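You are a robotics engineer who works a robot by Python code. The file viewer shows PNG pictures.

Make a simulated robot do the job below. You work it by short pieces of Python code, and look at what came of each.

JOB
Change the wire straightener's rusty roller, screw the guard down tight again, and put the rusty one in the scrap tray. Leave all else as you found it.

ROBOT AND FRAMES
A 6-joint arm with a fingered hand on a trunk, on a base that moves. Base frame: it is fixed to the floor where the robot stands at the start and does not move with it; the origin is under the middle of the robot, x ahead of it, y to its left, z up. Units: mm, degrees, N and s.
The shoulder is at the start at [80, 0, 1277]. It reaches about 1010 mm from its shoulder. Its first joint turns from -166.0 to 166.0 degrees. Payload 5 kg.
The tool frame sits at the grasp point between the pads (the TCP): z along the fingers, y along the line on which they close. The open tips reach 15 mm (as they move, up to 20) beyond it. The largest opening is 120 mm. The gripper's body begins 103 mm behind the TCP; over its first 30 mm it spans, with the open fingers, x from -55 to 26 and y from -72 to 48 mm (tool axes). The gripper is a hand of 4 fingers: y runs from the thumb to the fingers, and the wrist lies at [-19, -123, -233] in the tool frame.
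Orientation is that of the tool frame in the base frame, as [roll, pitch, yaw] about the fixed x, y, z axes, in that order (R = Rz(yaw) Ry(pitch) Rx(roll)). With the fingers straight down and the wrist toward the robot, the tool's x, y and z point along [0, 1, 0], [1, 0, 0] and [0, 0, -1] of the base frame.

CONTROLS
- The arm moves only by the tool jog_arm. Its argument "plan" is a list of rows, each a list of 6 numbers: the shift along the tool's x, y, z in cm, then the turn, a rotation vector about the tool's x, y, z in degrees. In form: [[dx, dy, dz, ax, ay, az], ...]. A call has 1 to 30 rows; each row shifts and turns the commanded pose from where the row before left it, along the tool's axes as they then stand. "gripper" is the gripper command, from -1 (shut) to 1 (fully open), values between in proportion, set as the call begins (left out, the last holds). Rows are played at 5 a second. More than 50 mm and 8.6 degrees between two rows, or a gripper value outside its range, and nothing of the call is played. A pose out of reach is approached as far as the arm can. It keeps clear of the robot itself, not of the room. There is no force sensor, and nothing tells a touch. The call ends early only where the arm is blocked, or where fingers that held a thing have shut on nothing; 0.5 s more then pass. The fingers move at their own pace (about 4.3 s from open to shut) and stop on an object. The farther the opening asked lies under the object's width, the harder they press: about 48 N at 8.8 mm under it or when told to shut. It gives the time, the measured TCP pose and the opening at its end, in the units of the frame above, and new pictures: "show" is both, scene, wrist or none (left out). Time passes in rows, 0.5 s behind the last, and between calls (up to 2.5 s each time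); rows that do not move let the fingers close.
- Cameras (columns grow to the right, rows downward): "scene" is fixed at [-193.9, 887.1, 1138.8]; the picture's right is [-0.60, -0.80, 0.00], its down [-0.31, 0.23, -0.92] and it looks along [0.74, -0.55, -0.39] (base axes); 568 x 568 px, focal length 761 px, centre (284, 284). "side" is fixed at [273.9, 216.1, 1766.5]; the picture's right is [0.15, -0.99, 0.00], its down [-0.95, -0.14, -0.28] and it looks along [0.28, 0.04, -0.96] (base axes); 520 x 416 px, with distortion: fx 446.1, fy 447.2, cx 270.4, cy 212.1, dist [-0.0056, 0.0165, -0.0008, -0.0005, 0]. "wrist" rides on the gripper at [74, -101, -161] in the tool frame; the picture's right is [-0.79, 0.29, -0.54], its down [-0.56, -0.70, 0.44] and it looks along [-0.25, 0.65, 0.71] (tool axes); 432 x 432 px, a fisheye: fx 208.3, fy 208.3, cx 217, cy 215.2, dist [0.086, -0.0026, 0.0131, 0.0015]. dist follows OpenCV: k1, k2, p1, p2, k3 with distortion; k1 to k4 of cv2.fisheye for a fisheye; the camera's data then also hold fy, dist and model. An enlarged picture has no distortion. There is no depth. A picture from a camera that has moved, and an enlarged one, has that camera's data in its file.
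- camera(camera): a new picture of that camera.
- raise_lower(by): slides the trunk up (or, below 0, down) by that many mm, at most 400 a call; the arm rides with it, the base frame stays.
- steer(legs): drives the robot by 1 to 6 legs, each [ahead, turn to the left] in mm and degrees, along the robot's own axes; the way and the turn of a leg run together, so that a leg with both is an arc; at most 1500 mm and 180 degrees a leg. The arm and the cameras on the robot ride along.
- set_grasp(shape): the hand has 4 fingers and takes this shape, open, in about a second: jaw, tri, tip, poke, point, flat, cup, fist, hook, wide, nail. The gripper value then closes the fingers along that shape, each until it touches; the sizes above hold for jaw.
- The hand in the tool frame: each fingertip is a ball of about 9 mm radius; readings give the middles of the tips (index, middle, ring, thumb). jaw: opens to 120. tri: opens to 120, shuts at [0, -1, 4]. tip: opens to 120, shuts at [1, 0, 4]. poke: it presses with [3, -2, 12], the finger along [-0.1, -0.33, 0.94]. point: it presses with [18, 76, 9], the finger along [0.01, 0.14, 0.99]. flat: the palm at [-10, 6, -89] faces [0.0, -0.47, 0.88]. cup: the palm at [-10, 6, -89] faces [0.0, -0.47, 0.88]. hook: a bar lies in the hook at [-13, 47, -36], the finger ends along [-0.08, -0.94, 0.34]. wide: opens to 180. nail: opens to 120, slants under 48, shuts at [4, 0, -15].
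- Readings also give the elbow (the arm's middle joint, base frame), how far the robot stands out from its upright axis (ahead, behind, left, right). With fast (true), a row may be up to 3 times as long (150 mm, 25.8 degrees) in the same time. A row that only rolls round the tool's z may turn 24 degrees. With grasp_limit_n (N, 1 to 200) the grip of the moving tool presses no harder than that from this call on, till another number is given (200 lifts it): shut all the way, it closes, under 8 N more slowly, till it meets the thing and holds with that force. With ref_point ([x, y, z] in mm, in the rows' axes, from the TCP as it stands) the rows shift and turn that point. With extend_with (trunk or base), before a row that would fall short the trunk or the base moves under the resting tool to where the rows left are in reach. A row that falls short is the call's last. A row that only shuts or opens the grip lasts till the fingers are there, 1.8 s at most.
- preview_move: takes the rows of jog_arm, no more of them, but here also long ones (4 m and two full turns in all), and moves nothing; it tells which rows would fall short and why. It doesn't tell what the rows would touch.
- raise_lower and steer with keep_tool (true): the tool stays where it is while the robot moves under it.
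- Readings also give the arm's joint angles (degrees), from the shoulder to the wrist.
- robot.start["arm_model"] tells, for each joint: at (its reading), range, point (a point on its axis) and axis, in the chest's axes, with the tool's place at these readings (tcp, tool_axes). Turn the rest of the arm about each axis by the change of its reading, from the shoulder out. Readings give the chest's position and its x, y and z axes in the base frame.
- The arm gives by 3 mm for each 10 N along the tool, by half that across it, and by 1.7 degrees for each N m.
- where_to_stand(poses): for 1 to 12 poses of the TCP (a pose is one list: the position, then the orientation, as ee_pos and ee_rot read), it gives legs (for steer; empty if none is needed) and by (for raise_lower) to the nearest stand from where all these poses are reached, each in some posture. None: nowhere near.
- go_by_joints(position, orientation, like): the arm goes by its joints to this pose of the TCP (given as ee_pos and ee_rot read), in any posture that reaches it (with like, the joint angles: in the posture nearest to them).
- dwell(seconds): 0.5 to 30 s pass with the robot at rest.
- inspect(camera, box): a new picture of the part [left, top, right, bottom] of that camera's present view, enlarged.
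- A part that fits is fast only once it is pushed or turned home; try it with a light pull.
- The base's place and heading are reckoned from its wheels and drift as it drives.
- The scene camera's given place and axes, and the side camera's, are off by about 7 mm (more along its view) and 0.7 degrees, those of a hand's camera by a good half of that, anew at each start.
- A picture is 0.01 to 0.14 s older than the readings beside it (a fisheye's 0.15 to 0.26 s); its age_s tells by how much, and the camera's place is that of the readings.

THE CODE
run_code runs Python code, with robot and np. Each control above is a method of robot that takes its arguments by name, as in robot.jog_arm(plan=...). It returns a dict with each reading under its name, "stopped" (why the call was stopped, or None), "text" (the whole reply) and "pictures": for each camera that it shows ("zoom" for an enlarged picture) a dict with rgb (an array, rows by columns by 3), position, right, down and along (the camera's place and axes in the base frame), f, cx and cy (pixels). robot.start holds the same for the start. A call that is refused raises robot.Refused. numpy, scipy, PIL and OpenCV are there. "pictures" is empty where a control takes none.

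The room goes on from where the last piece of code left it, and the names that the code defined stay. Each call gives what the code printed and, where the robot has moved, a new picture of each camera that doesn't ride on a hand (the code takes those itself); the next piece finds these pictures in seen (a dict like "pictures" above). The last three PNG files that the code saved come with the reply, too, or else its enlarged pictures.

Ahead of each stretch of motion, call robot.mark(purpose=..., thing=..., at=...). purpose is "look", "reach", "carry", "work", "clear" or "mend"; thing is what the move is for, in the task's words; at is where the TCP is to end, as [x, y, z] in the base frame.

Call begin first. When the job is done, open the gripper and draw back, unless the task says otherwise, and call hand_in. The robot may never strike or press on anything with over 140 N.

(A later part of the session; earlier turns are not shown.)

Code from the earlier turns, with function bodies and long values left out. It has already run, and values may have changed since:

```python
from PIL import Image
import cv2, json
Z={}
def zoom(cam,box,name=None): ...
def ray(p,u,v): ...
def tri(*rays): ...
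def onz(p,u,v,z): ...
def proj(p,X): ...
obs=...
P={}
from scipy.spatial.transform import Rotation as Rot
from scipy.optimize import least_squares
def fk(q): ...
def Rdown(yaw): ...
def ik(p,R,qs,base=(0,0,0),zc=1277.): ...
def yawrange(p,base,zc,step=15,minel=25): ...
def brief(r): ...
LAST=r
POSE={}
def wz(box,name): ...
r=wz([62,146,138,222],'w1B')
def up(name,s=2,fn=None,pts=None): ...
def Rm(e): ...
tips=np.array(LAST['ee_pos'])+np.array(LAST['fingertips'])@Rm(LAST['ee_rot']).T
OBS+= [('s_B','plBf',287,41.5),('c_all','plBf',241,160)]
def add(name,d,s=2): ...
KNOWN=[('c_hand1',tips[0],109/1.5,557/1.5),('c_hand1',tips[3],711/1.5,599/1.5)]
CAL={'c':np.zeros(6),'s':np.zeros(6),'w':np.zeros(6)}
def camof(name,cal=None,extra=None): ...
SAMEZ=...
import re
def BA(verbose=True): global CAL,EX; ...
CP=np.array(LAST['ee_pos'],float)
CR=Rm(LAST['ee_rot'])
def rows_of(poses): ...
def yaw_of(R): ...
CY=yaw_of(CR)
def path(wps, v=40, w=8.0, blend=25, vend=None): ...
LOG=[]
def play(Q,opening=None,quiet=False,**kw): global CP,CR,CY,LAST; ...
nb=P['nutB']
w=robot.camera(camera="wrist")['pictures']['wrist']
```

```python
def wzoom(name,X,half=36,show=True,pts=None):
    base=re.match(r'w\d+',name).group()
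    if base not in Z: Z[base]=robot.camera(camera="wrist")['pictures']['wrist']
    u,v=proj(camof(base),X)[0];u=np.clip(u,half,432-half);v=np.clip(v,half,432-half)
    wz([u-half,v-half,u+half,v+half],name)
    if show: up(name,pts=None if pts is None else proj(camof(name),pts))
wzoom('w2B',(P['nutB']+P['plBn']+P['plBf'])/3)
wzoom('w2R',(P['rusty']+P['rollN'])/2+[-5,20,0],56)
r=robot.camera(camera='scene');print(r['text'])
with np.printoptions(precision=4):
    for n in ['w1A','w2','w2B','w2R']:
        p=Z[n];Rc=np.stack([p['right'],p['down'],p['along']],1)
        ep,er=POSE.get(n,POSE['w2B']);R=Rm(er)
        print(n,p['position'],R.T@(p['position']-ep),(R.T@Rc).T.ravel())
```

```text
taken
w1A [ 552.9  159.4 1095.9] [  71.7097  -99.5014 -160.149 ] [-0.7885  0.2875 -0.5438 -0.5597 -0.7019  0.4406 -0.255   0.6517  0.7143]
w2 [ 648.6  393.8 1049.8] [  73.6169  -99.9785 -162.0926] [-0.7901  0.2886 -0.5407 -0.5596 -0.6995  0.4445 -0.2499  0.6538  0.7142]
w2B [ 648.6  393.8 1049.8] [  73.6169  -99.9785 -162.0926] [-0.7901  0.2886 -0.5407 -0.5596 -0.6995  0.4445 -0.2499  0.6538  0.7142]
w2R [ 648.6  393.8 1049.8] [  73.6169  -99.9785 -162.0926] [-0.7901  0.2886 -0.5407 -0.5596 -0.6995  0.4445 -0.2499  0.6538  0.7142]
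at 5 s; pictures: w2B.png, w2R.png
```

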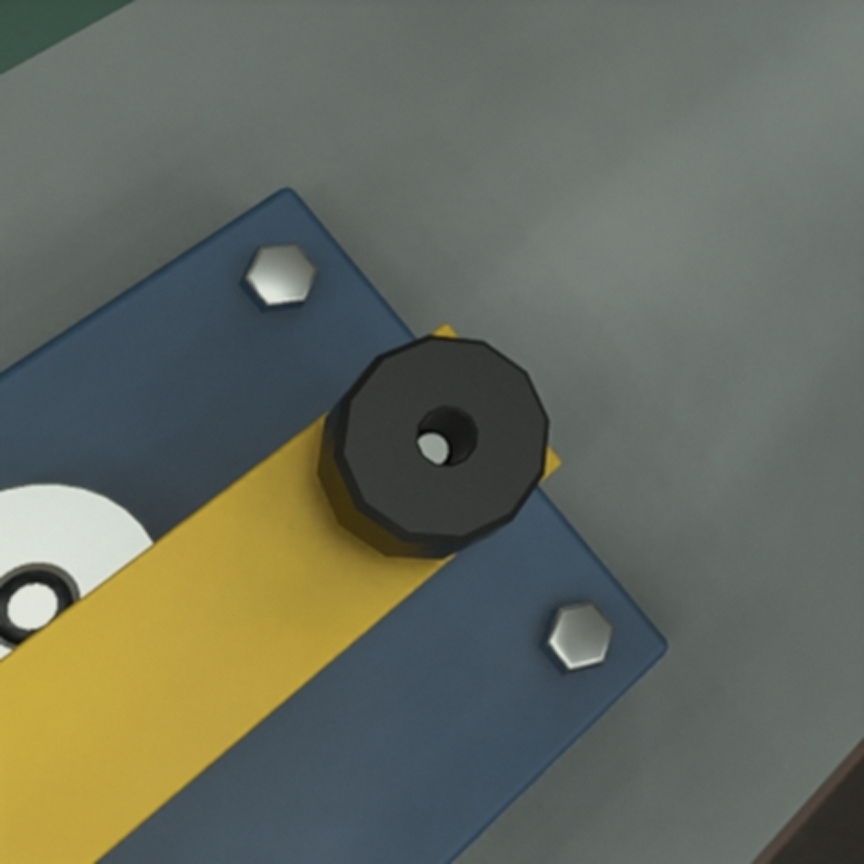

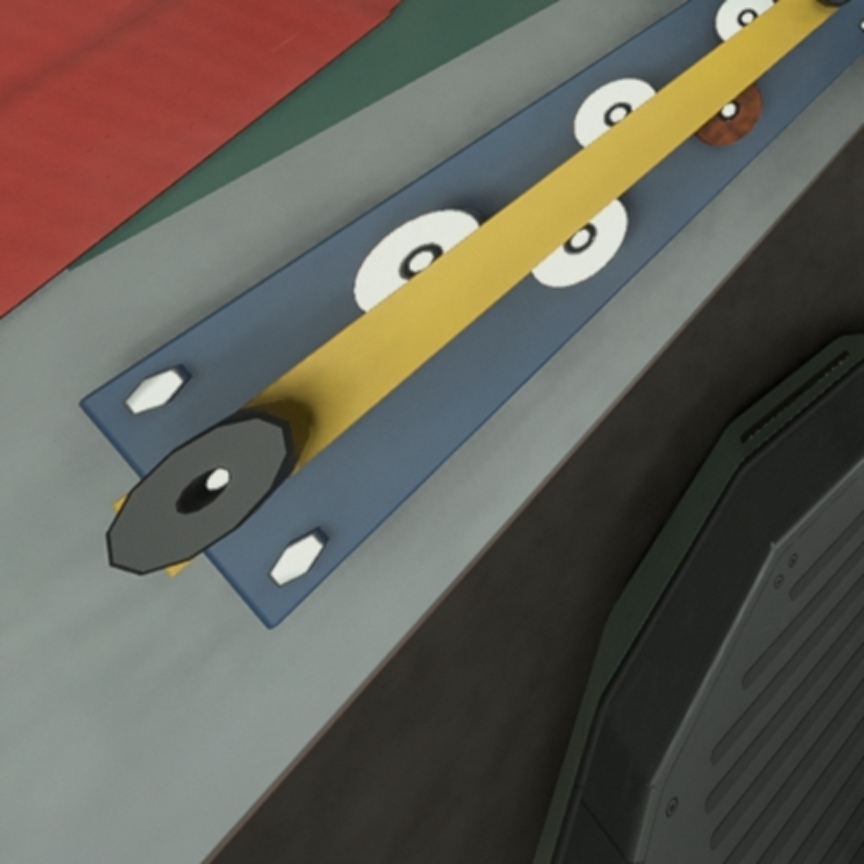

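```python
print(LAST['text'])
def fkw(r):
    a,B=fk(np.array(r['joint angles']));C=np.array(r['chest axes']).T
    return np.array(r['chest position'])+C@a,Rot.from_matrix(C@B).as_euler('xyz',degrees=True)
with np.printoptions(precision=2): print(fkw(LAST),fkw(robot.start))
P['boltBf']=P['boltBn']+P['boltAf']-P['boltAn'];P['gBf']=P['gBn']+P['gAf']-P['gAn']
add('w2B',dict(nutB=(447,435),boltBf=(282,274),boltBn=(581,635),plBf=(289,185),plBn=(670,647),gBf=(447,322),gBn=(562,462)))
add('w2R',dict(rusty=(728.5,109.5),rollN=(580,237),boltAf=(155,391),boltAn=(297,559),plAf=(79,404),plAn=(271,629),nutA=(203,489)))
OBS+=[('s_B','boltBf',282.5,73.5)]
import inspect as _i
STS=[.8,.15]
def BA(verbose=True):
    global CAL,EX
    names=sorted({o[1] for o in OBS}); stn=sorted({re.match(r'w\d+',o[0]).group() for o in OBS if o[0][0]=='w'})
    pics=sorted({o[0] for o in OBS}|{k[0] for k in KNOWN})
    def un(x):
        cal={'c':x[0:6],'s':x[6:12],'w':x[12:18]}
        L={n:x[18+3*i:21+3*i] for i,n in enumerate(names)};o=18+3*len(names)
        ex={n:x[o+6*i:o+6*i+6] for i,n in enumerate(stn)};return cal,L,ex
    def f(x):
        cal,L,ex=un(x);res=[]
        C={n:camof(n,cal,ex[re.match(r'w\d+',n).group()] if n[0]=='w' else None) for n in pics}
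        for a,k,u,v in OBS: res+=list((proj(C[a],L[k])[0]-[u,v])/(1.5 if k[:2] in('pl','gA','gB') else 0.8))
        for a,X,u,v in KNOWN: res+=list((proj(C[a],X)[0]-[u,v])/(1.0*C[a]['f']/np.linalg.norm(X-C[a]['position'])))
        for c,(sp,sr) in dict(c=(7,.6),s=(7,.6),w=(4,.3)).items(): res+=list(cal[c][:3]/sp)+list(cal[c][3:]/sr)
        for n in stn: res+=list(ex[n][:3]/STS[0])+list(ex[n][3:]/STS[1])
        for g in SAMEZ:
            g=[n for n in g if n in L]
            if g:
                m=np.mean([L[n][2] for n in g]);res+=[(L[n][2]-m)/.15 for n in g]
        return np.array(res)
    x0=np.r_[CAL['c'],CAL['s'],CAL['w'],np.concatenate([P[n] for n in names]),np.zeros(6*len(stn))]
    s=least_squares(f,x0,loss='soft_l1',f_scale=2);CAL,L,EX=un(s.x);P.update(L)
    sd=np.sqrt(np.diag(np.linalg.pinv(s.jac.T@s.jac)));_,SL,_=un(sd)
    if verbose:
        with np.printoptions(precision=2):
            print(CAL,EX,'rms',np.sqrt(np.mean(s.fun**2)))
            for n in names: print(n,L[n],SL[n])
            for i,o in enumerate(OBS):
                if np.abs(s.fun[2*i:2*i+2]).max()>2: print('big',o,s.fun[2*i:2*i+2])
BA()
BASE=(89.9,19.5,24.7)
for n in('nutA','nutB'): print(n,yawrange(P[n],BASE,1277,5,20))
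def preview(wps):
    poses=[];last=np.r_[CP,CY]
    for w in wps:
        w=np.array(w,float);n=int(np.ceil(abs(w[3]-last[3])/45)) or 1
        for i in range(1,n+1):
            q=last+(w-last)*i/n;poses.append((q[:3],Rdown(q[3])))
        last=w
    return robot.preview_move(plan=rows_of(poses))['text']
nb=P['nutB'];na=P['nutA']
print(preview([[*nb[:2],820,25],[*nb[:2],792,25],[*nb[:2],792,205],[*nb[:2],830,205]]))
print(preview([[*na[:2],820,50],[*na[:2],792,50],[*na[:2],792,230],[*na[:2],830,230]]))
```

```text
time_s: 5.0
ee_pos: [713.0, 286.6, 888.4]
ee_rot: [179.9, 0.4, 67.7]
opening: 50.3
shape: tri
fingertips: [[11.2, 33.6, 3.5], [-11.5, 34.1, 3.9], [-33.6, -8.2, -65.1], [-0.5, -35.1, 2.2]]
joint angles: [-6.8, 27.1, 0.0, 103.1, -30.3, -104.2, 39.2]
elbow: [348.9, 169.7, 931.6]
joints allow a turn about the tool's z of: [30.0, -130.0]
trunk travel left (down, up): [-557.0, 283.0]
robot x, y, heading: [87.9, 20.6, 24.7]
stands out: [740.0, 296.0, 338.0, 338.0]
chest position: [89.2, 19.6, 1277.6]
chest axes: [[0.9086, 0.4177, -0.0001], [-0.4177, 0.9086, 0.0], [0.0001, 0.0001, 1.0]]
(array([713.01, 286.54, 889.8 ]), array([179.91,   0.31,  67.7 ])) (array([ 578.82, -139.08,  934.4 ]), array([-179.92,    0.  ,   89.95]))
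{'c': array([-0.63, -1.06,  8.01, -0.07, -0.24,  0.14]), 's': array([ 0.84, -2.16, -6.75, -0.05,  0.17,  0.54]), 'w': array([ 3.18, -3.08, -9.15,  0.04, -0.35,  0.04])} {'w1': array([ 0.04, -0.03, -0.29, -0.16,  0.01,  0.14]), 'w2': array([-0.04,  0.09,  0.61,  0.17, -0.09, -0.13])} rms 0.5160315408984097
boltAf [589.59 500.12 757.47] [2.02 2.15 1.28]
boltAn [546.11 452.55 757.5 ] [1.97 2.05 1.26]
boltBf [752.27 350.16 757.52] [1.72 1.63 1.27]
boltBn [708.64 302.79 757.58] [1.62 1.53 1.25]
gAf [572.21 488.38 777.73] [2.04 2.12 1.22]
gAn [556.29 470.51 777.73] [1.99 2.09 1.21]
gBf [742.23 331.92 777.74] [1.69 1.62 1.22]
gBn [726.12 314.4  777.76] [1.63 1.54 1.21]
nutA [575.26 469.41 793.17] [1.95 2.05 1.17]
nutB [723.05 333.33 793.09] [1.61 1.57 1.17]
plAf [589.2  513.63 754.62] [2.08 2.21 1.31]
plAn [532.01 450.71 754.62] [2.   2.09 1.3 ]
plBf [766.02 351.23 754.59] [1.76 1.64 1.31]
plBn [708.69 288.97 754.62] [1.63 1.53 1.3 ]
rollN [616.81 410.63 770.95] [1.79 1.84 1.21]
rusty [661.13 369.78 770.89] [1.68 1.69 1.21]
big ('s_A', 'plAn', 202, 384) [-1.44 -2.35]
nutA (135, [-85, 100])
nutB (117, [-100, 115])
every row is in reach
fingertips at the last pose, as now bent (base frame): [[698.0, 359.0, 825.0], [718.0, 368.0, 825.0], [756.0, 340.0, 894.0], [738.0, 301.0, 826.0]]
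every row is in reach
fingertips at the last pose, as now bent (base frame): [[542.0, 482.0, 825.0], [556.0, 499.0, 825.0], [602.0, 489.0, 894.0], [602.0, 446.0, 826.0]]
at 5 s; pictures: scene, side
```

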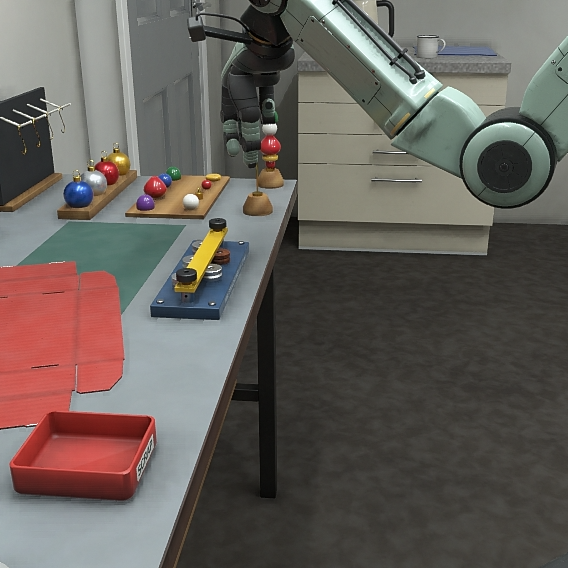

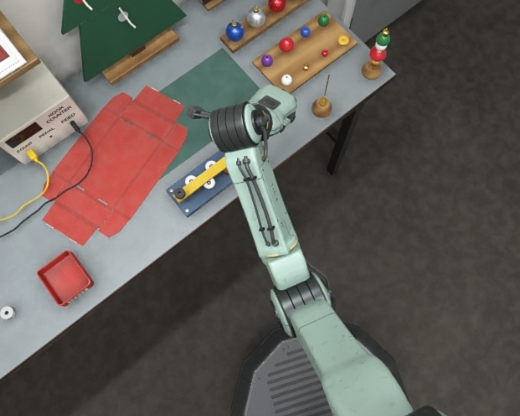

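```python
c=camof('w2B',None,EX['w2'])
for U,V in [(433,335),(487,342),(530,376),(549,428),(541,483),(502,525)]:
    x=onz(c,(U+.5)/2-.5,(V+.5)/2-.5,792)-P['nutB'];print(np.linalg.norm(x[:2]).round(2),np.degrees(np.arctan2(x[1],x[0])).round(1))
print('hole',np.linalg.norm(onz(c,416/2,435/2,793)-onz(c,478/2,435/2,793)))
def zat(cam,u,v,xy):
    o,d=ray(cam,u,v);t=np.dot(np.array(xy[:2])-o[:2],d[:2])/np.dot(d[:2],d[:2]);return o+t*d
print('stud top',zat(c,431/2,449/2,P['nutB']))
c=camof('w2R',None,EX['w2'])
for U,V in [(107,537),(112,567),(143,575),(192,557),(152,470),(120,502)]:
    x=onz(c,(U+.5)/2-.5,(V+.5)/2-.5,792)-P['nutA'];print('A',np.linalg.norm(x[:2]).round(2),np.degrees(np.arctan2(x[1],x[0])).round(1))
c=camof('c_A');vd=(P['nutA']-c['position'])[:2];vd/=np.linalg.norm(vd)
print('nut knob bottom',zat(c,275,253,P['nutA'][:2]-15*vd),'collar bottom',zat(c,279,281,P['nutA'][:2]-8*vd))
sc=np.dot(P['nutA']-c['position'],c['along'])/c['f'];print('scale',sc,'nut w',(384-165)*sc,'collar',(339-218)*sc,'post',(356-218)*sc)
print('guard bottom',zat(c,354,355,P['gAn']))
c=camof('c_B');vd=(P['rusty']-c['position'])[:2];vd/=np.linalg.norm(vd);sc=np.dot(P['rusty']-c['position'],c['along'])/c['f']
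print('roller r',(372-262)*sc,'hole r',(299-262)*sc,'pin r',(286-240)/2*sc)
for v in (452,486,512,546): print(zat(c,264,v,P['rusty'][:2]-16*vd))
print('table',zat(camof('c_all'),361,522,P['plAn']))
c=camof('s_new');print('new',onz(c,48,204,755.5),np.linalg.norm(onz(c,0,210,755.5)-onz(c,97,198,755.5)))
print(np.linalg.norm(P['gAn']-P['gAf']),np.linalg.norm(P['gAn']-P['gBn']),np.linalg.norm(P['nutA']-P['nutB']))
```

```text
12.84 14.8
13.03 -15.2
13.04 -45.9
12.96 -77.2
13.19 -107.8
12.84 -138.5
hole 7.399820721858141
stud top [723.  333.3 786.4]
A 12.81 111.6
A 13.08 140.6
A 13.15 168.8
A 12.75 -161.6
A 12.37 63.5
A 13.23 85.9
nut knob bottom [562.3 477.  784.9] collar bottom [568.3 473.4 778.4]
scale 0.11772639840391443 nut w 25.78208125045726 collar 14.244894206873646 post 16.24624297974019
guard bottom [556.3 470.6 772.3]
roller r 14.725046876455885 hole r 4.952970312989707 pin r 3.0788734378044125
[647.4 378.  771.1]
[647.5 378.1 766.3]
[647.5 378.2 762.7]
[647.6 378.4 757.8]
table [532.3 451.3 739.2]
new [257.6 806.5 755.5] 28.654394188941698
23.93508334903608 230.67478759962702 200.8908023726875
at 5 s; pictures: none, as the robot has not moved
```

```python
REF=np.array([0,0.9,0])
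def tcp(x,y,z,yaw): 
    p=np.array([x,y,z],float)-Rdown(yaw)@REF;return [*p,yaw]
nb=P['nutB']
play(path([tcp(nb[0],nb[1],835,33),tcp(nb[0],nb[1],812,29)]),opening=42)
with np.printoptions(precision=2): print(fkw(LAST))
def tipsw(r=None):
    r=r or LAST;return np.array(r['ee_pos'])+np.array(r['fingertips'])@Rm(r['ee_rot']).T
Z['c0']=seen['scene'];Z['s0']=seen['side']
def czoom(name,X,half=47,pts=None,s=1.5):
    cam={'c':'scene','s':'side'}[name[0]]
    u,v=proj(camof(name[0]+'0'),X)[0];H,W=Z[name[0]+'0']['rgb'].shape[:2];hv=half*H/W
    u=np.clip(u,half,W-half);v=np.clip(v,hv,H-hv)
    zoom(cam,[int(round(a)) for a in (u-half,v-hv,u+half,v+hv)],name)
    up(name,s,pts=None if pts is None else proj(camof(name),pts))
T=tipsw()[[0,1,3]]
wzoom('w3B',nb+[0,0,6],48,pts=np.vstack([T,nb]))
wzoom('w3R',P['rusty'],60,pts=[P['rusty'],P['rollN']])
czoom('c3',nb+[0,0,15],47,pts=np.vstack([T,nb]))
```

```text
cmd [722.6 334.1 812. ] 29.0 rows 8
t 7.0 pos [723.9, 331.9, 811.4] rot [180.0, -0.1, 29.0] open 41.7 stopped None
  tips [[10.8, 29.6, 5.0], [-11.1, 30.0, 4.4], [-33.6, -8.2, -65.1], [-0.1, -31.7, 3.2]] q [-13.2, 37.5, 0.0, 70.2, -39.2, -109.2, 86.1]
(array([723.86, 331.86, 812.15]), array([179.86,  -0.2 ,  28.98]))
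at 7 s; pictures: scene, side, w3B.png, w3R.png, c3.png
```

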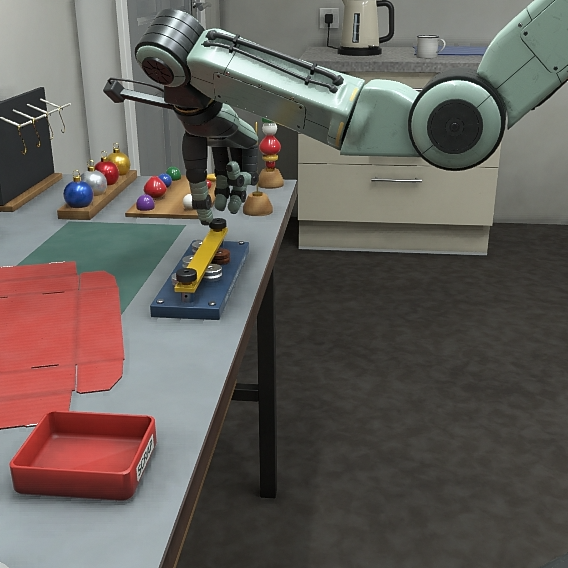

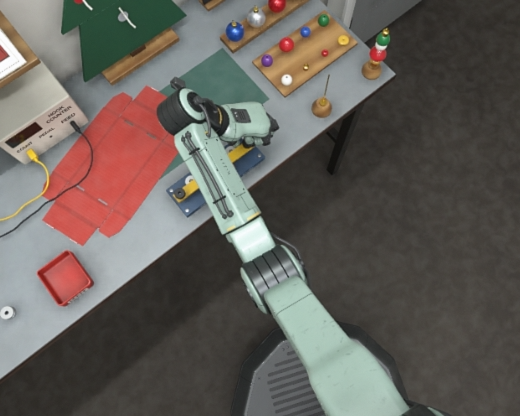

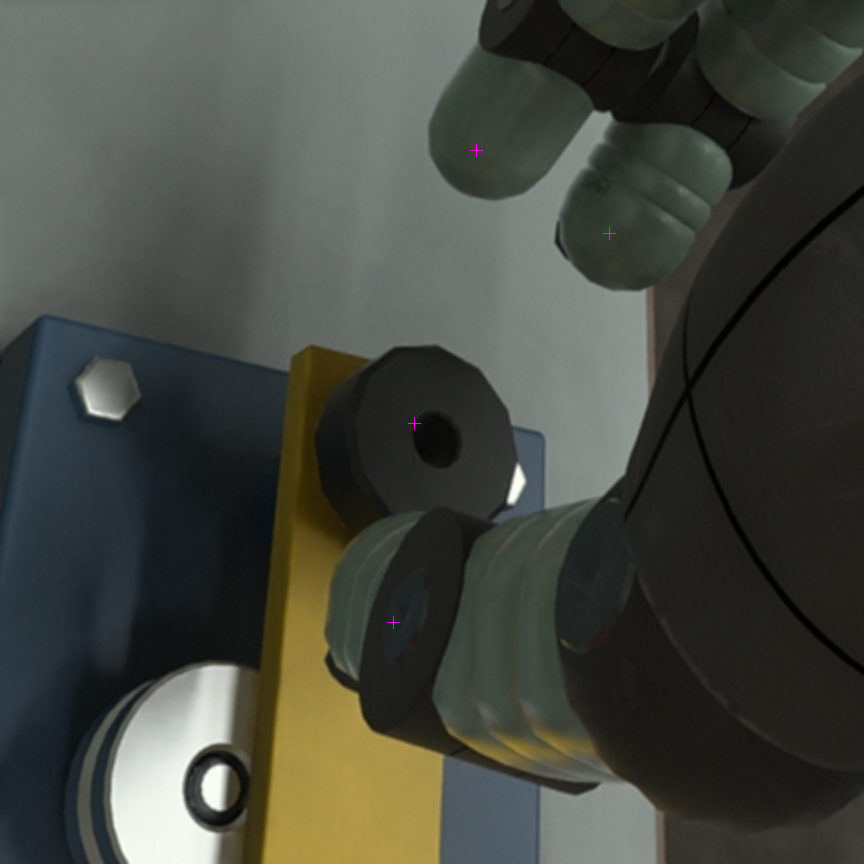

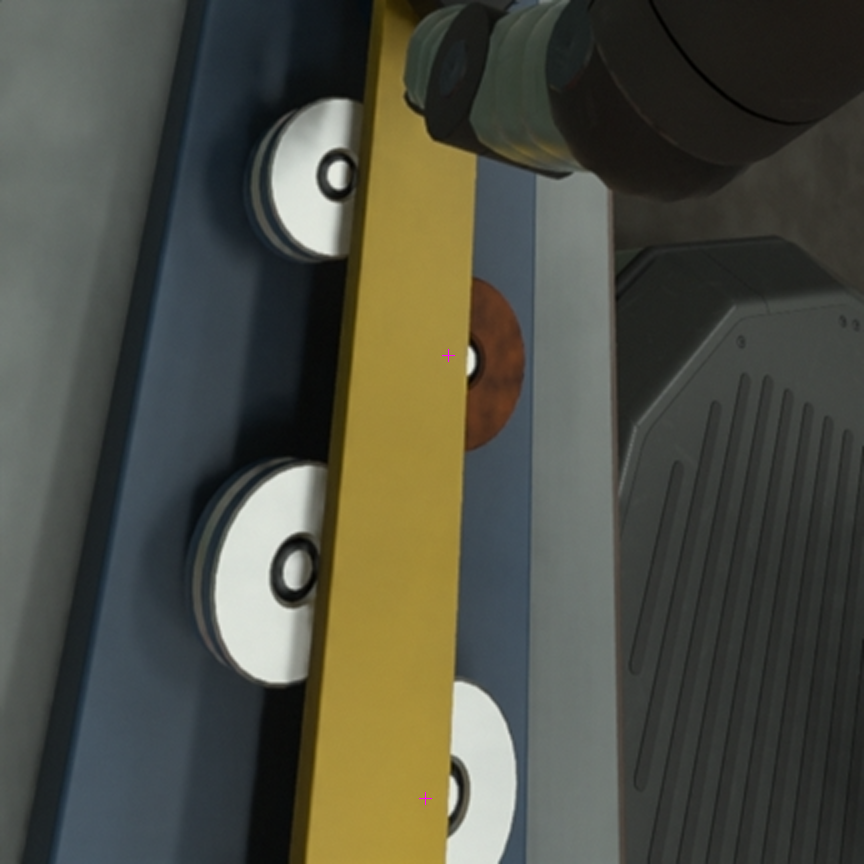

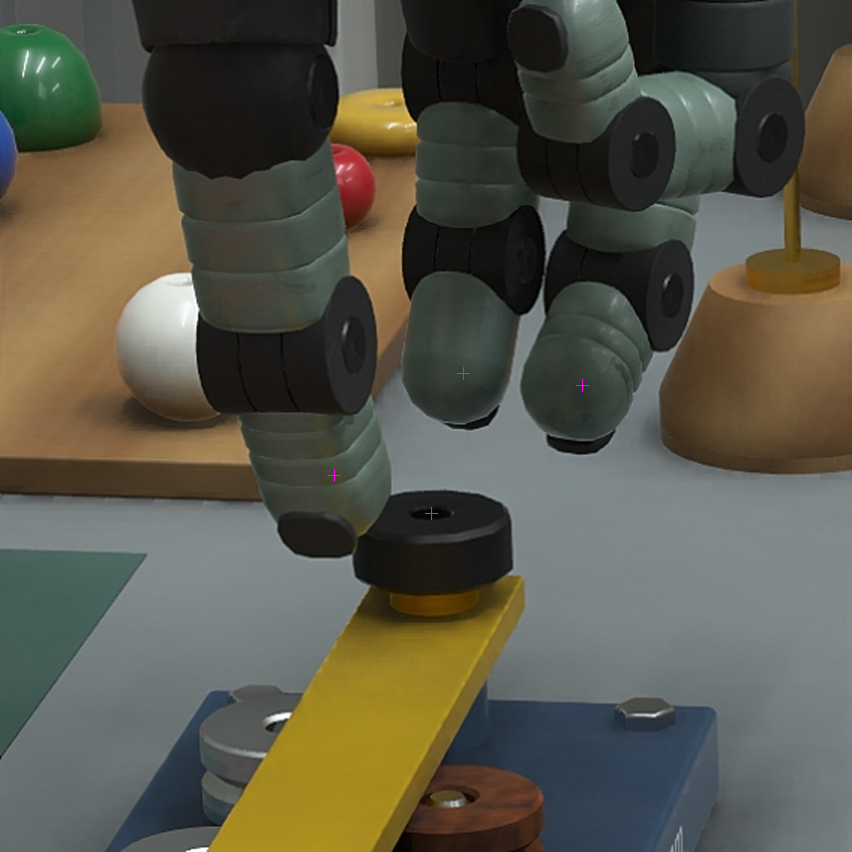

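```python
with np.printoptions(precision=3):
    for n in ['w3B']:
        p=Z[n];Rc=np.stack([p['right'],p['down'],p['along']],1)
        ep,er=POSE[n];R=Rm(er)
        print(n,p['position'],R.T@(p['position']-ep),(R.T@Rc).T.ravel())
add('w3B',dict(nutB=(437,439),boltBf=(110,388),plBf=(44,314),plBn=(546,431),gBf=(311,345),rollFB=(220,787)))
add('w3R',dict(rollFB=(339,174),rollFM=(297,569)))
add('w2B',dict(rollFB=(32,606)))
add('w2R',dict(rollFM=(618,115)))
P['rollFB']=onz(camof('w2B'),16,303,771);P['rollFM']=onz(camof('w2R'),309,57,771)
SAMEZ[1]+=['rollFB','rollFM']
KNOWN+=[('c3',T[0],457/1.5,370/1.5),('c3',T[1],576/1.5,386/1.5),('w3B',T[0],493/2,135/2),('w3B',T[1],624/2,227/2)]
BA()
print(robot.preview_move(plan=[[0,0,0,0,0,0]])['text'])
print(CP+np.array(LAST['fingertips'])@CR.T)
```

```text
w3B [738.7 455.6 972.4] [  73.196 -101.015 -160.872] [-0.789  0.288 -0.543 -0.561 -0.699  0.444 -0.252  0.655  0.713]
{'c': array([ 0.74, -0.21,  6.88, -0.05, -0.26, -0.  ]), 's': array([-1.16, -1.39, -7.74, -0.14,  0.2 ,  0.42]), 'w': array([  1.25,  -2.53, -11.99,   0.01,  -0.3 ,  -0.09])} {'w1': array([ 0.14,  0.52, -0.46, -0.09, -0.02,  0.2 ]), 'w2': array([-0.48, -0.6 ,  0.22,  0.11, -0.05, -0.25]), 'w3': array([ 0.23,  0.39,  0.51, -0.01,  0.  ,  0.  ])} rms 0.5388214126169106
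boltAf [586.15 501.02 757.93] [1.16 1.17 0.69]
boltAn [542.8  453.47 758.  ] [1.1  1.17 0.67]
boltBf [748.94 351.47 758.02] [0.68 0.73 0.68]
boltBn [705.55 304.04 758.08] [0.65 0.69 0.66]
gAf [568.8  489.34 778.15] [1.21 1.19 0.67]
gAn [552.97 471.47 778.16] [1.15 1.19 0.66]
gBf [738.85 333.36 778.18] [0.7  0.76 0.67]
gBn [723.02 315.71 778.19] [0.68 0.7  0.66]
nutA [571.94 470.42 793.56] [1.1  1.13 0.63]
nutB [719.91 334.67 793.46] [0.64 0.69 0.63]
plAf [585.74 514.5  755.02] [1.23 1.22 0.72]
plAn [528.7  451.63 755.04] [1.14 1.24 0.71]
plBf [762.69 352.54 755.  ] [0.73 0.76 0.72]
plBn [705.82 290.21 755.01] [0.68 0.72 0.71]
rollFB [700.48 372.91 771.36] [0.71 0.79 0.66]
rollFM [656.12 413.37 771.36] [0.9  0.98 0.66]
rollN [613.57 411.71 771.4 ] [0.9  0.96 0.64]
rusty [657.94 370.95 771.33] [0.76 0.82 0.64]
big ('s_A', 'plAn', 202, 384) [-1.52 -2.32]
every row is in reach
fingertips at the last pose, as now bent (base frame): [[747.0, 313.0, 806.0], [727.0, 302.0, 807.0], [690.0, 325.0, 876.0], [707.0, 361.0, 807.0]]
[[746.4 313.5 807. ]
 [727.4 302.5 807.6]
 [689.2 325.  877.1]
 [707.2 361.8 808.8]]
at 7 s; pictures: scene, side
```

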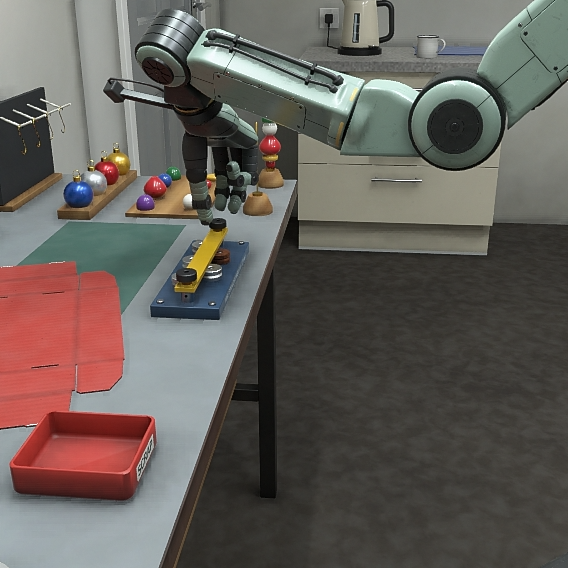

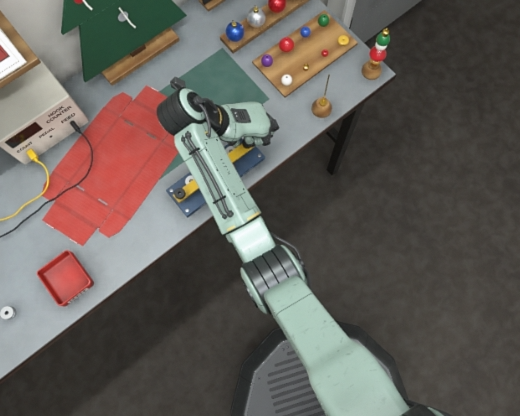

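```python
def ptips(rows):
    t=robot.preview_move(plan=rows)['text'];m=re.search(r'\(base frame\): (\[\[.*\]\])',t);return np.array(json.loads(m.group(1)))
def probe(shift=(0,0,0),n=8):
    acc=[]
    for i in range(n):
        d=np.ones(3)*((i+.5)/n-.5)+np.array(shift)
        acc.append(ptips([[float(a) for a in np.r_[CR.T@d/10,0,0,0]]])-d)
    return np.mean(acc,0)-(CP+np.array(LAST['fingertips'])@CR.T)
import time;t0=time.time()
with np.printoptions(precision=2):
    a=probe();print(a,a.mean(0))
    for s in [(-200,0,0),(0,200,0),(0,0,100)]: print(s,(probe(s)-a).mean(0))
print(time.time()-t0)
```

```text
[[ 0.22 -0.72 -1.  ]
 [-0.07 -0.37 -0.6 ]
 [ 0.5  -0.13 -1.1 ]
 [ 0.22 -1.05 -1.92]] [ 0.22 -0.57 -1.16]
(-200, 0, 0) [ 0.03 -0.06  0.16]
(0, 200, 0) [-0.06  0.   -0.62]
(0, 0, 100) [0.09 0.31 0.  ]
3.6014058589935303
at 7 s; pictures: scene, side
```

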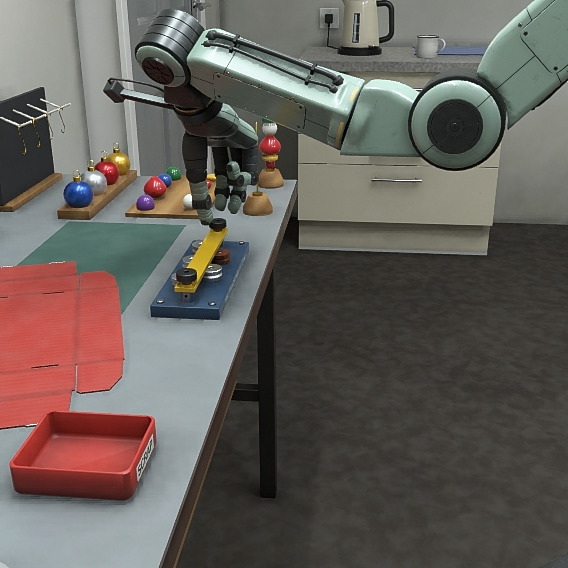

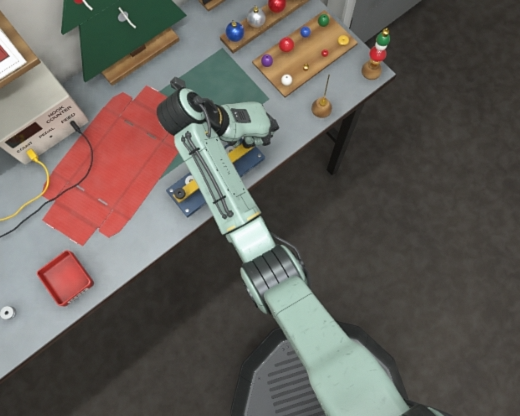

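```python
CP=CP+a.mean(0);CR=Rot.from_euler('xy',[-0.177,0.047],degrees=True).as_matrix()@CR
nb=P['nutB'].copy()
robot.mark(purpose="reach",thing="guard's right thumb nut",at=[float(nb[0]),float(nb[1]),794.])
play(path([tcp(nb[0]-.3,nb[1]+.4,794.2,29)],v=20))
def hold(n=1): return [np.r_[CP,CY]]*n
def center(r=None,R=21.7):
    r=r or LAST;t=np.array(r['fingertips'])[[0,1,3]]
    A=2*(t[1:,:2]-t[0,:2]);b=(t[1:,:2]**2).sum(1)-(t[0,:2]**2).sum();c=np.linalg.solve(A,b)
    return c,round(np.linalg.norm(c-t[0,:2]),2),np.array(r['ee_pos'])+Rm(r['ee_rot'])@np.r_[c,t[:,2].mean()]
play(hold(1),opening=0,grasp_limit_n=40)
print(center(),fkw(LAST))
T=tipsw()[[0,1,3]]
wzoom('w4B',nb,48,pts=np.vstack([T,nb]))
czoom('c4',nb+[0,0,5],47,pts=np.vstack([T,nb]))
```

```text
cmd [719.2 335.9 794.2] 29.0 rows 3
t 8.1 pos [719.2, 335.3, 794.7] rot [179.8, -0.1, 29.1] open 41.7 stopped None
  tips [[10.8, 29.6, 5.0], [-11.1, 30.0, 4.4], [-33.6, -8.2, -65.1], [-0.1, -31.7, 3.2]] q [-13.7, 36.7, 0.0, 68.7, -38.7, -107.8, 87.9]
cmd [719.2 335.9 794.2] 29.0 rows 1
t 10.0 pos [718.7, 335.5, 793.7] rot [179.8, -0.1, 29.1] open 17.2 stopped None
  tips [[11.0, 16.6, 4.1], [-11.8, 17.1, 4.4], [-33.0, -8.3, -70.2], [0.3, -17.9, 3.3]] q [-13.8, 36.8, 0.0, 68.5, -38.7, -107.7, 88.0]
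(array([-0.7,  1.3]), np.float64(19.26), array([718.7, 334. , 789.8])) (array([718.9, 336.4, 794.4]), array([179.9,  -0.1,  29.1]))
at 10 s; pictures: scene, side, w4B.png, c4.png
```

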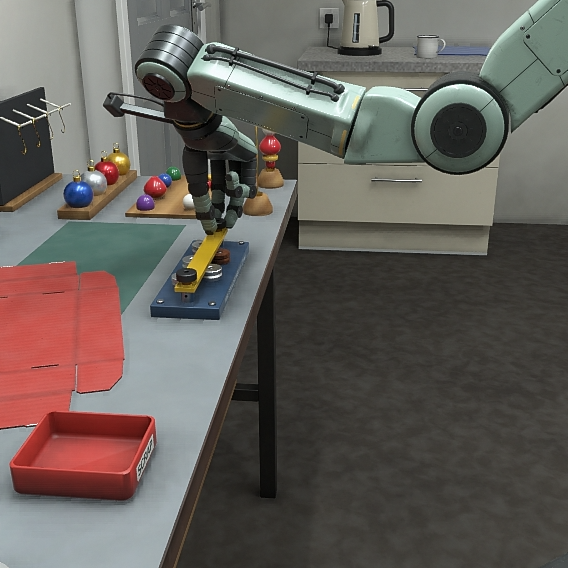

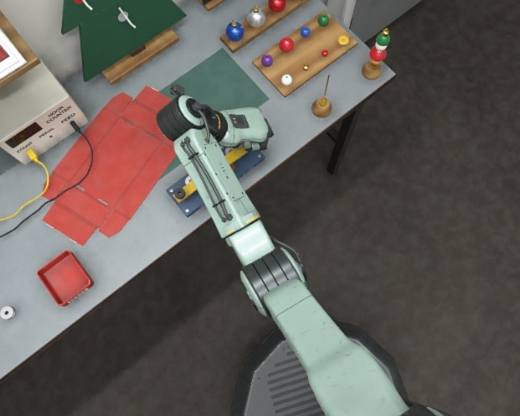

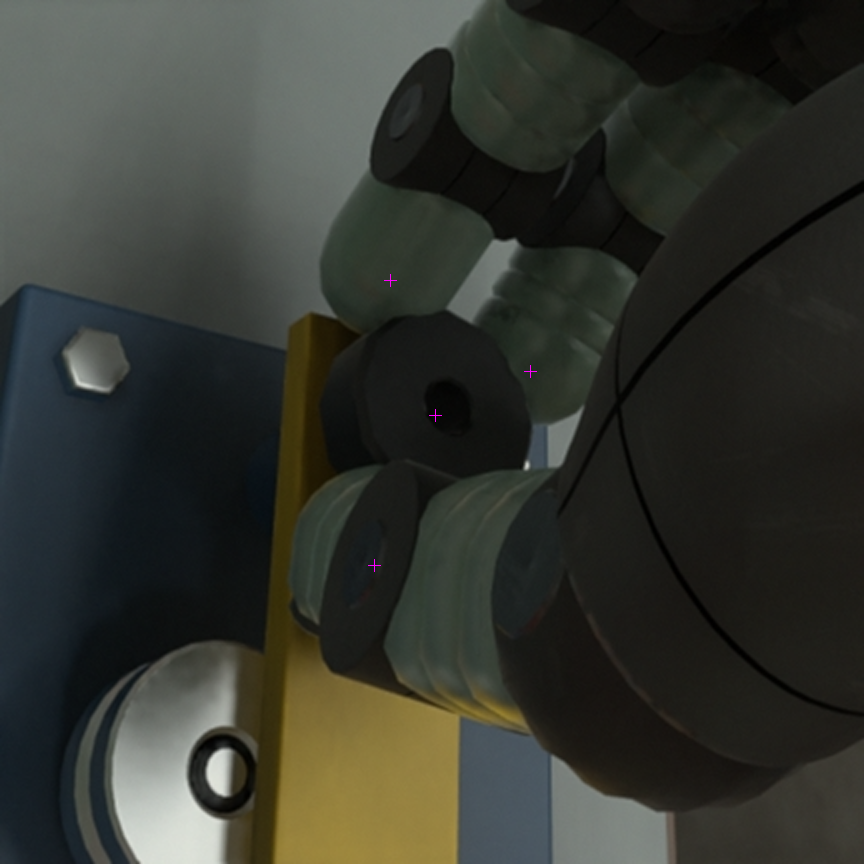

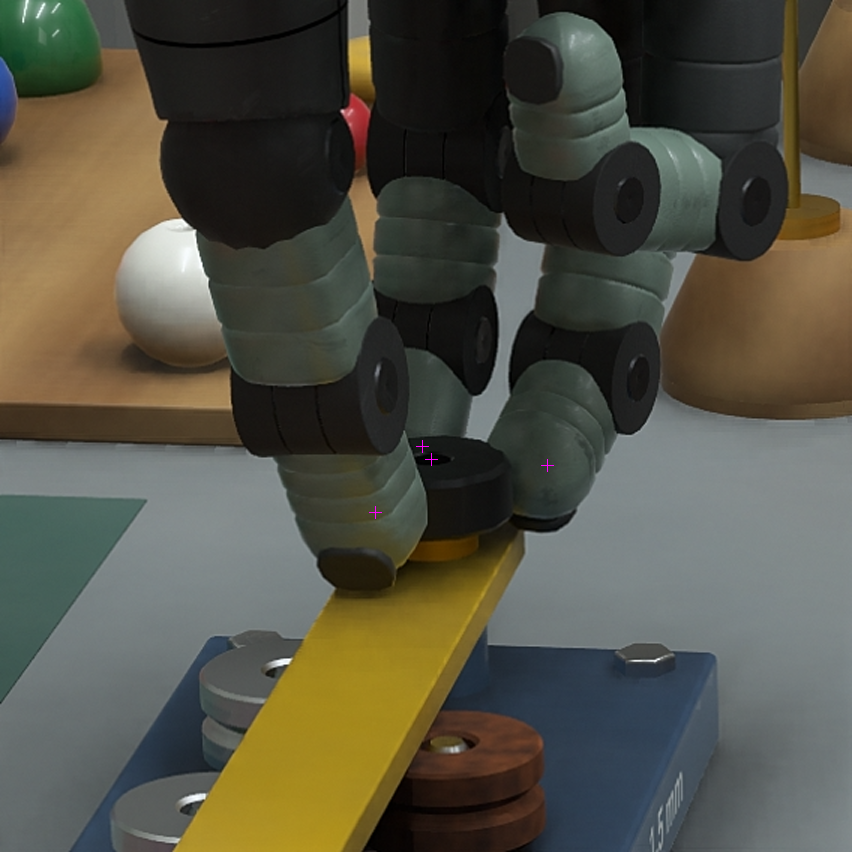

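```python
REF=np.array([-0.4,1.2,0]);NB=np.array([719.3,334.6])
def ease(total,w):
    n=1
    while True:
        sp=np.minimum(1,np.minimum((np.arange(n)+1)/2.2,(n-np.arange(n))/2.2))
        if sp.sum()*w>=abs(total): break
        n+=1
    return np.cumsum(sp)/sp.sum()
def turn(xy,z0,z1,y0,y1,w=8.5):
    return [tcp(xy[0],xy[1],z0+(z1-z0)*s,y0+(y1-y0)*s) for s in ease(y1-y0,w)]
robot.mark(purpose="work",thing="guard's right thumb nut (unscrew)",at=[*map(float,NB),795.])
play(turn(NB,794.2,795.2,29,209))
print(center(),fkw(LAST))
T=tipsw()[[0,1,3]]
wzoom('w5B',nb,48,pts=np.vstack([T,nb]))
czoom('c5',nb+[0,0,5],47,pts=np.vstack([T,nb]))
```

```text
cmd [719.5 333.4 795.2] 209.0 rows 23
t 15.1 pos [720.4, 331.2, 793.9] rot [179.9, 0.2, -151.0] open 16.7 stopped None
  tips [[12.4, 16.3, 4.4], [-11.7, 17.3, 4.1], [-33.2, -5.4, -78.3], [1.5, -16.6, 3.4]] q [8.8, 45.5, 0.0, 52.1, 37.3, -103.9, -96.0]
(array([-0.3,  2.2]), np.float64(18.92), array([719.5, 333.3, 789.9])) (array([719.4, 331.8, 794. ]), array([ 179.9,    0.1, -150.9]))
at 15 s; pictures: scene, side, w5B.png, c5.png
```

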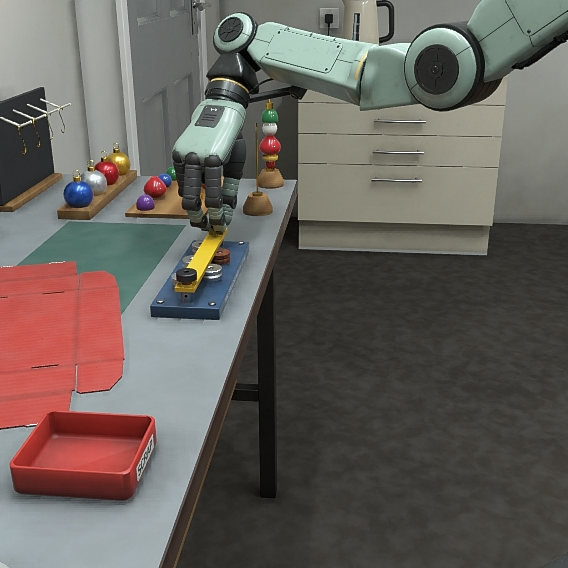

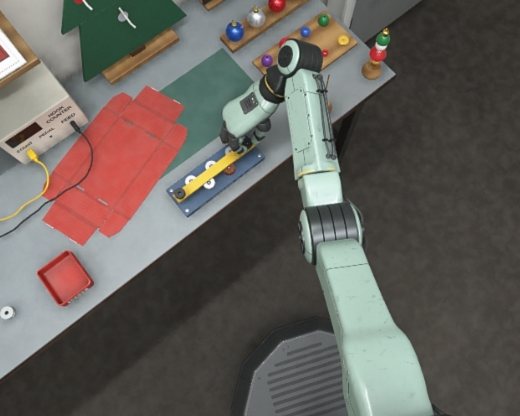

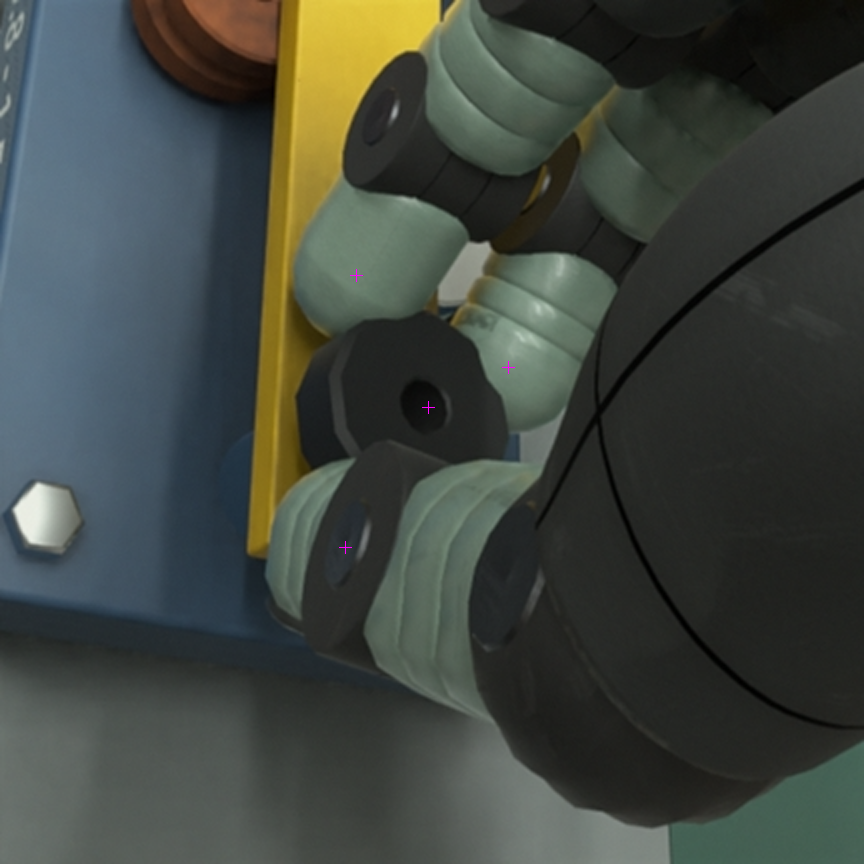

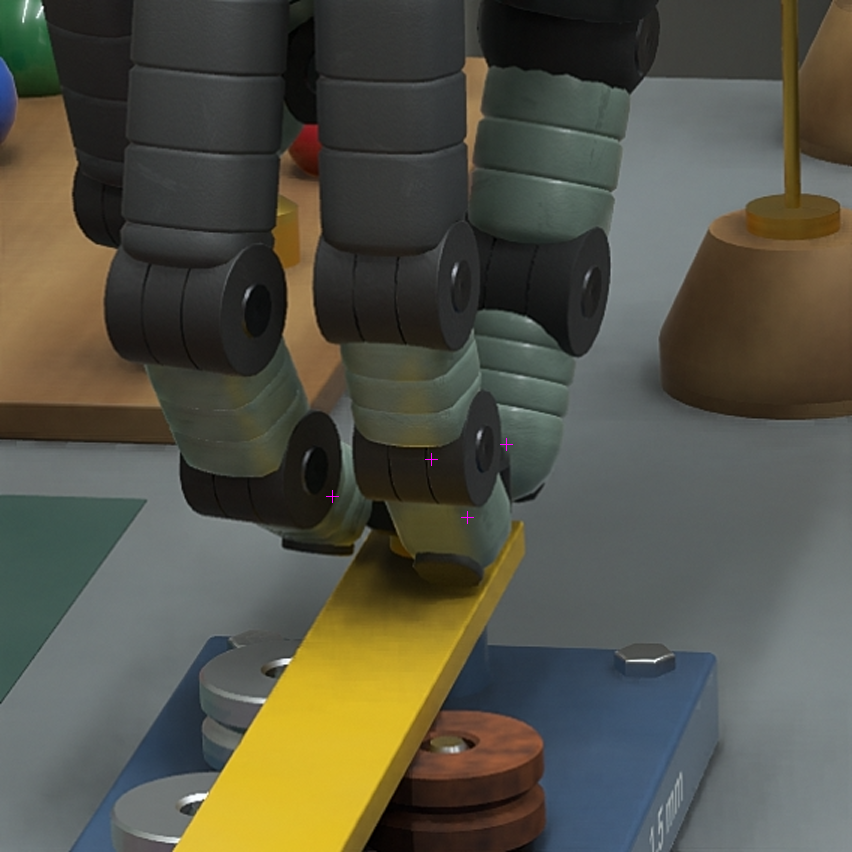

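```python
def roll(y1,opening=None,w=20,wait=True,quiet=False,**kw):
    # pure roll about the gripped part's axis; a first still row lets the fingers get there
    global CP,CR,CY,LAST
    s=np.diff(np.r_[0,ease(y1-CY,w)])*(y1-CY)
    rows=([[0.]*6] if (opening is not None and wait) else [])+[[0,0,0,0,0,float(-a)] for a in s]
    if opening is not None: kw['gripper']=float(opening/60-1)
    c=CP+CR@REF
    r=robot.jog_arm(plan=rows,ref_point=[float(a) for a in REF],**kw);LAST=r
    CY=float(y1);CR=Rdown(y1);CP=c-CR@REF;LOG.append((CP.copy(),CY,{k:v for k,v in r.items() if k!='pictures'}))
    if not quiet or r['stopped']: print('cmd',CP,round(CY,1),'rows',len(rows));brief(r)
    if r['stopped']: print(r['text']); raise RuntimeError('stopped')
    return r
add('w4B',dict(nutB=(449,407),boltBf=(98,360),plBf=(26,283),gBf=(309,312),rollFB=(226,772)))
add('w5B',dict(boltBn=(48,517),gBn=(267,558)))
roll(29,opening=34)
print(fkw(LAST))
zoom("scene",[194,212,249,267],'c_B1');up('c_B1',1)
wzoom('w6B',nb,48,pts=[nb])
```

```text
cmd [719.1 335.8 795.2] 29.0 rows 12
t 19.0 pos [720.3, 336.1, 794.1] rot [-179.8, -0.1, 28.7] open 33.9 stopped None
  tips [[10.8, 25.8, 4.4], [-10.2, 26.5, 4.8], [-33.0, -7.9, -64.2], [0.0, -27.1, 4.6]] q [-13.6, 37.1, 0.0, 68.1, -38.4, -107.7, 88.4]
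(array([720.4, 336.1, 795. ]), array([-179.9,   -0.2,   28.7]))
at 19 s; pictures: scene, side, c_B1.png, w6B.png
```

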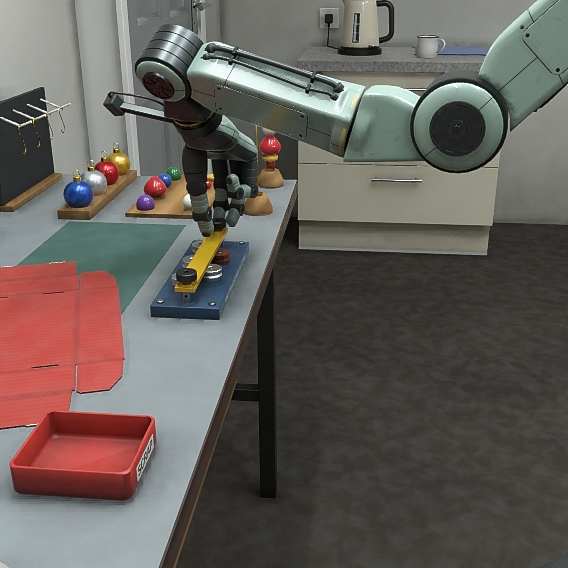

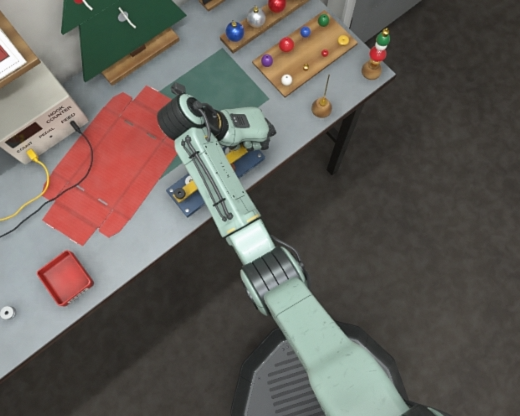

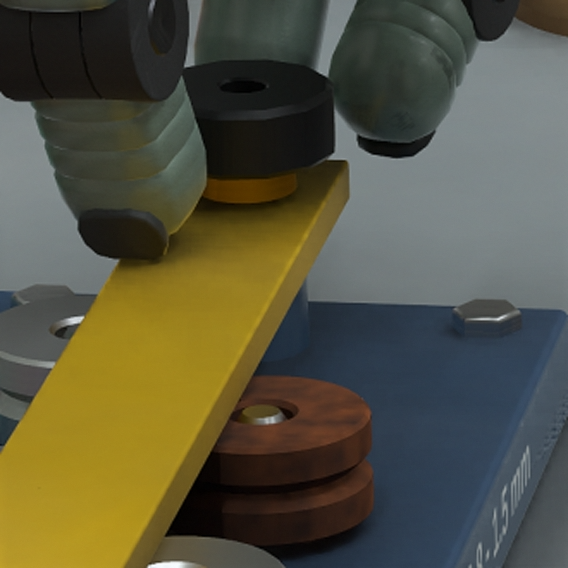

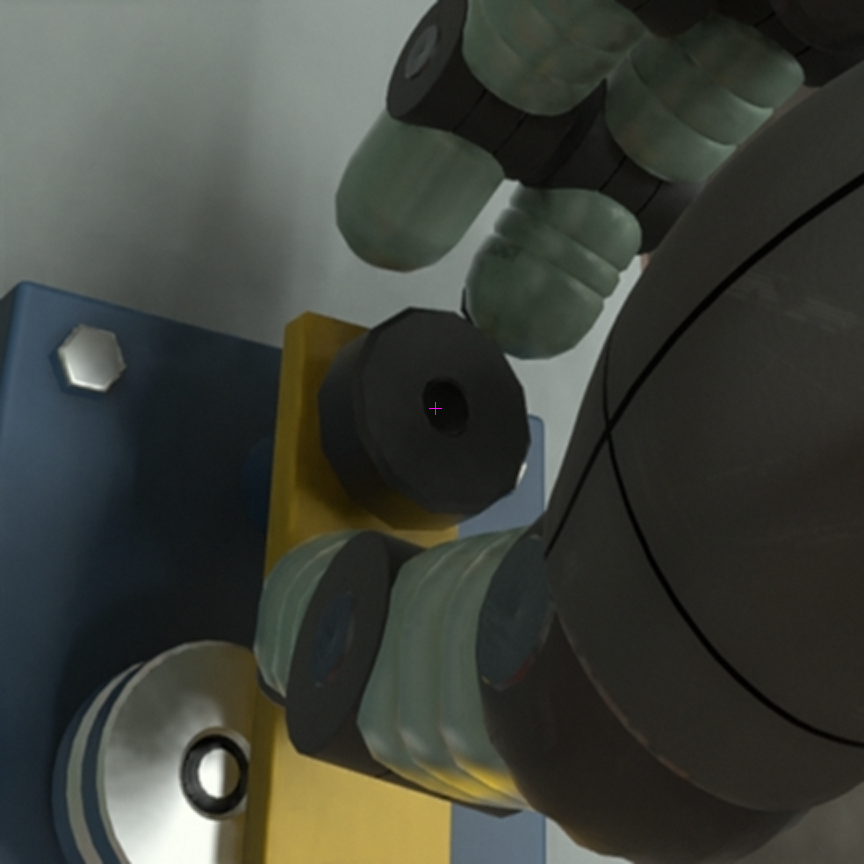

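```python
def hole(name,u,v,ru=30,rv=30,thr=0.55):
    g=cv2.GaussianBlur(Z[name]['rgb'].astype(np.float32).mean(2),(0,0),1)
    return g
def shift(a,b,box,sr=(6,70)):
    ga=cv2.GaussianBlur(Z[a]['rgb'].astype(np.float32).mean(2),(0,0),1);gb=cv2.GaussianBlur(Z[b]['rgb'].astype(np.float32).mean(2),(0,0),1)
    l,t,r,bt=box;T_=ga[t:bt,l:r];t0=max(t-sr[1],0);S=gb[t0:bt+12,l-sr[0]:r+sr[0]]
    m=cv2.matchTemplate(S,T_,cv2.TM_CCOEFF_NORMED);m2=cv2.resize(m,None,fx=10,fy=10,interpolation=cv2.INTER_CUBIC)
    j,i=np.unravel_index(m2.argmax(),m2.shape);return (i+.5)/10-.5-sr[0],(j+.5)/10-.5-(t-t0),float(m.max())
def rise(which,name):
    box,hb,ref={'B':([194,212,249,267],(212,76,280,102),'c_B'),'A':([160,258,215,313],(238,123,312,156),'c_A')}[which]
    zoom("scene",box,name);du,dv,q=shift(ref,name,hb)
    c=camof(ref);X=P['nut'+which];k=(proj(c,X+[0,0,1])-proj(c,X))[0,1]
    return round(dv/k,2),round(du/abs(k),2),round(q,2)
print(rise('B','c_B1'))
a=np.hstack([Z[n]['rgb'][40:230,140:350] for n in('c_B','c_B1')]).astype(float)
Image.fromarray((255*(a/255)**.6).astype(np.uint8)).resize((1260,570),Image.LANCZOS).save('cmp.png')
add('w6B',dict(boltBf=(93,357),plBf=(22,281),gBf=(305,311),plBn=(544,418),rollFB=(218,774)))
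BA()
```

```text
(np.float64(0.6), np.float64(-0.18), 0.77)
{'c': array([ 0.34, -0.69,  8.9 , -0.06, -0.22, -0.05]), 's': array([-1.07, -1.96, -5.71, -0.16,  0.22,  0.44]), 'w': array([  0.97,  -2.62, -11.19,  -0.03,  -0.32,  -0.14])} {'w1': array([ 0.22,  0.35, -0.32, -0.1 , -0.  ,  0.24]), 'w2': array([-0.47, -0.94,  0.29,  0.09,  0.  , -0.23]), 'w3': array([0.16, 0.02, 0.6 , 0.  , 0.06, 0.01]), 'w4': array([ 0.1 ,  0.98, -0.31, -0.06, -0.06,  0.11]), 'w5': array([-0.1 ,  0.38,  0.17,  0.03,  0.03, -0.04]), 'w6': array([ 0.17,  0.18, -0.13,  0.03, -0.11, -0.12])} rms 0.5455305557285712
boltAf [586.53 500.18 757.89] [0.94 0.93 0.66]
boltAn [543.24 452.73 757.98] [0.87 0.94 0.65]
boltBf [748.93 350.79 758.02] [0.48 0.51 0.66]
boltBn [705.55 303.55 758.09] [0.44 0.47 0.63]
gAf [569.27 488.52 778.  ] [1.   0.95 0.64]
gAn [553.44 470.69 778.02] [0.93 0.96 0.63]
gBf [738.89 332.8  778.01] [0.48 0.53 0.65]
gBn [723.34 315.01 777.99] [0.48 0.49 0.63]
nutA [572.35 469.66 793.44] [0.88 0.9  0.61]
nutB [719.99 334.12 793.34] [0.44 0.47 0.59]
plAf [586.13 513.64 754.97] [1.02 0.98 0.69]
plAn [529.15 450.9  755.  ] [0.92 1.01 0.68]
plBf [762.63 351.9  754.95] [0.53 0.54 0.69]
plBn [705.8  289.75 754.96] [0.48 0.53 0.68]
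rollFB [700.57 372.24 771.31] [0.5  0.56 0.64]
rollFM [656.31 412.61 771.31] [0.69 0.74 0.64]
rollN [613.86 411.03 771.34] [0.68 0.72 0.62]
rusty [658.13 370.33 771.27] [0.55 0.59 0.62]
big ('s_A', 'plAn', 202, 384) [-1.49 -2.27]
at 19 s; pictures: cmp.png
```

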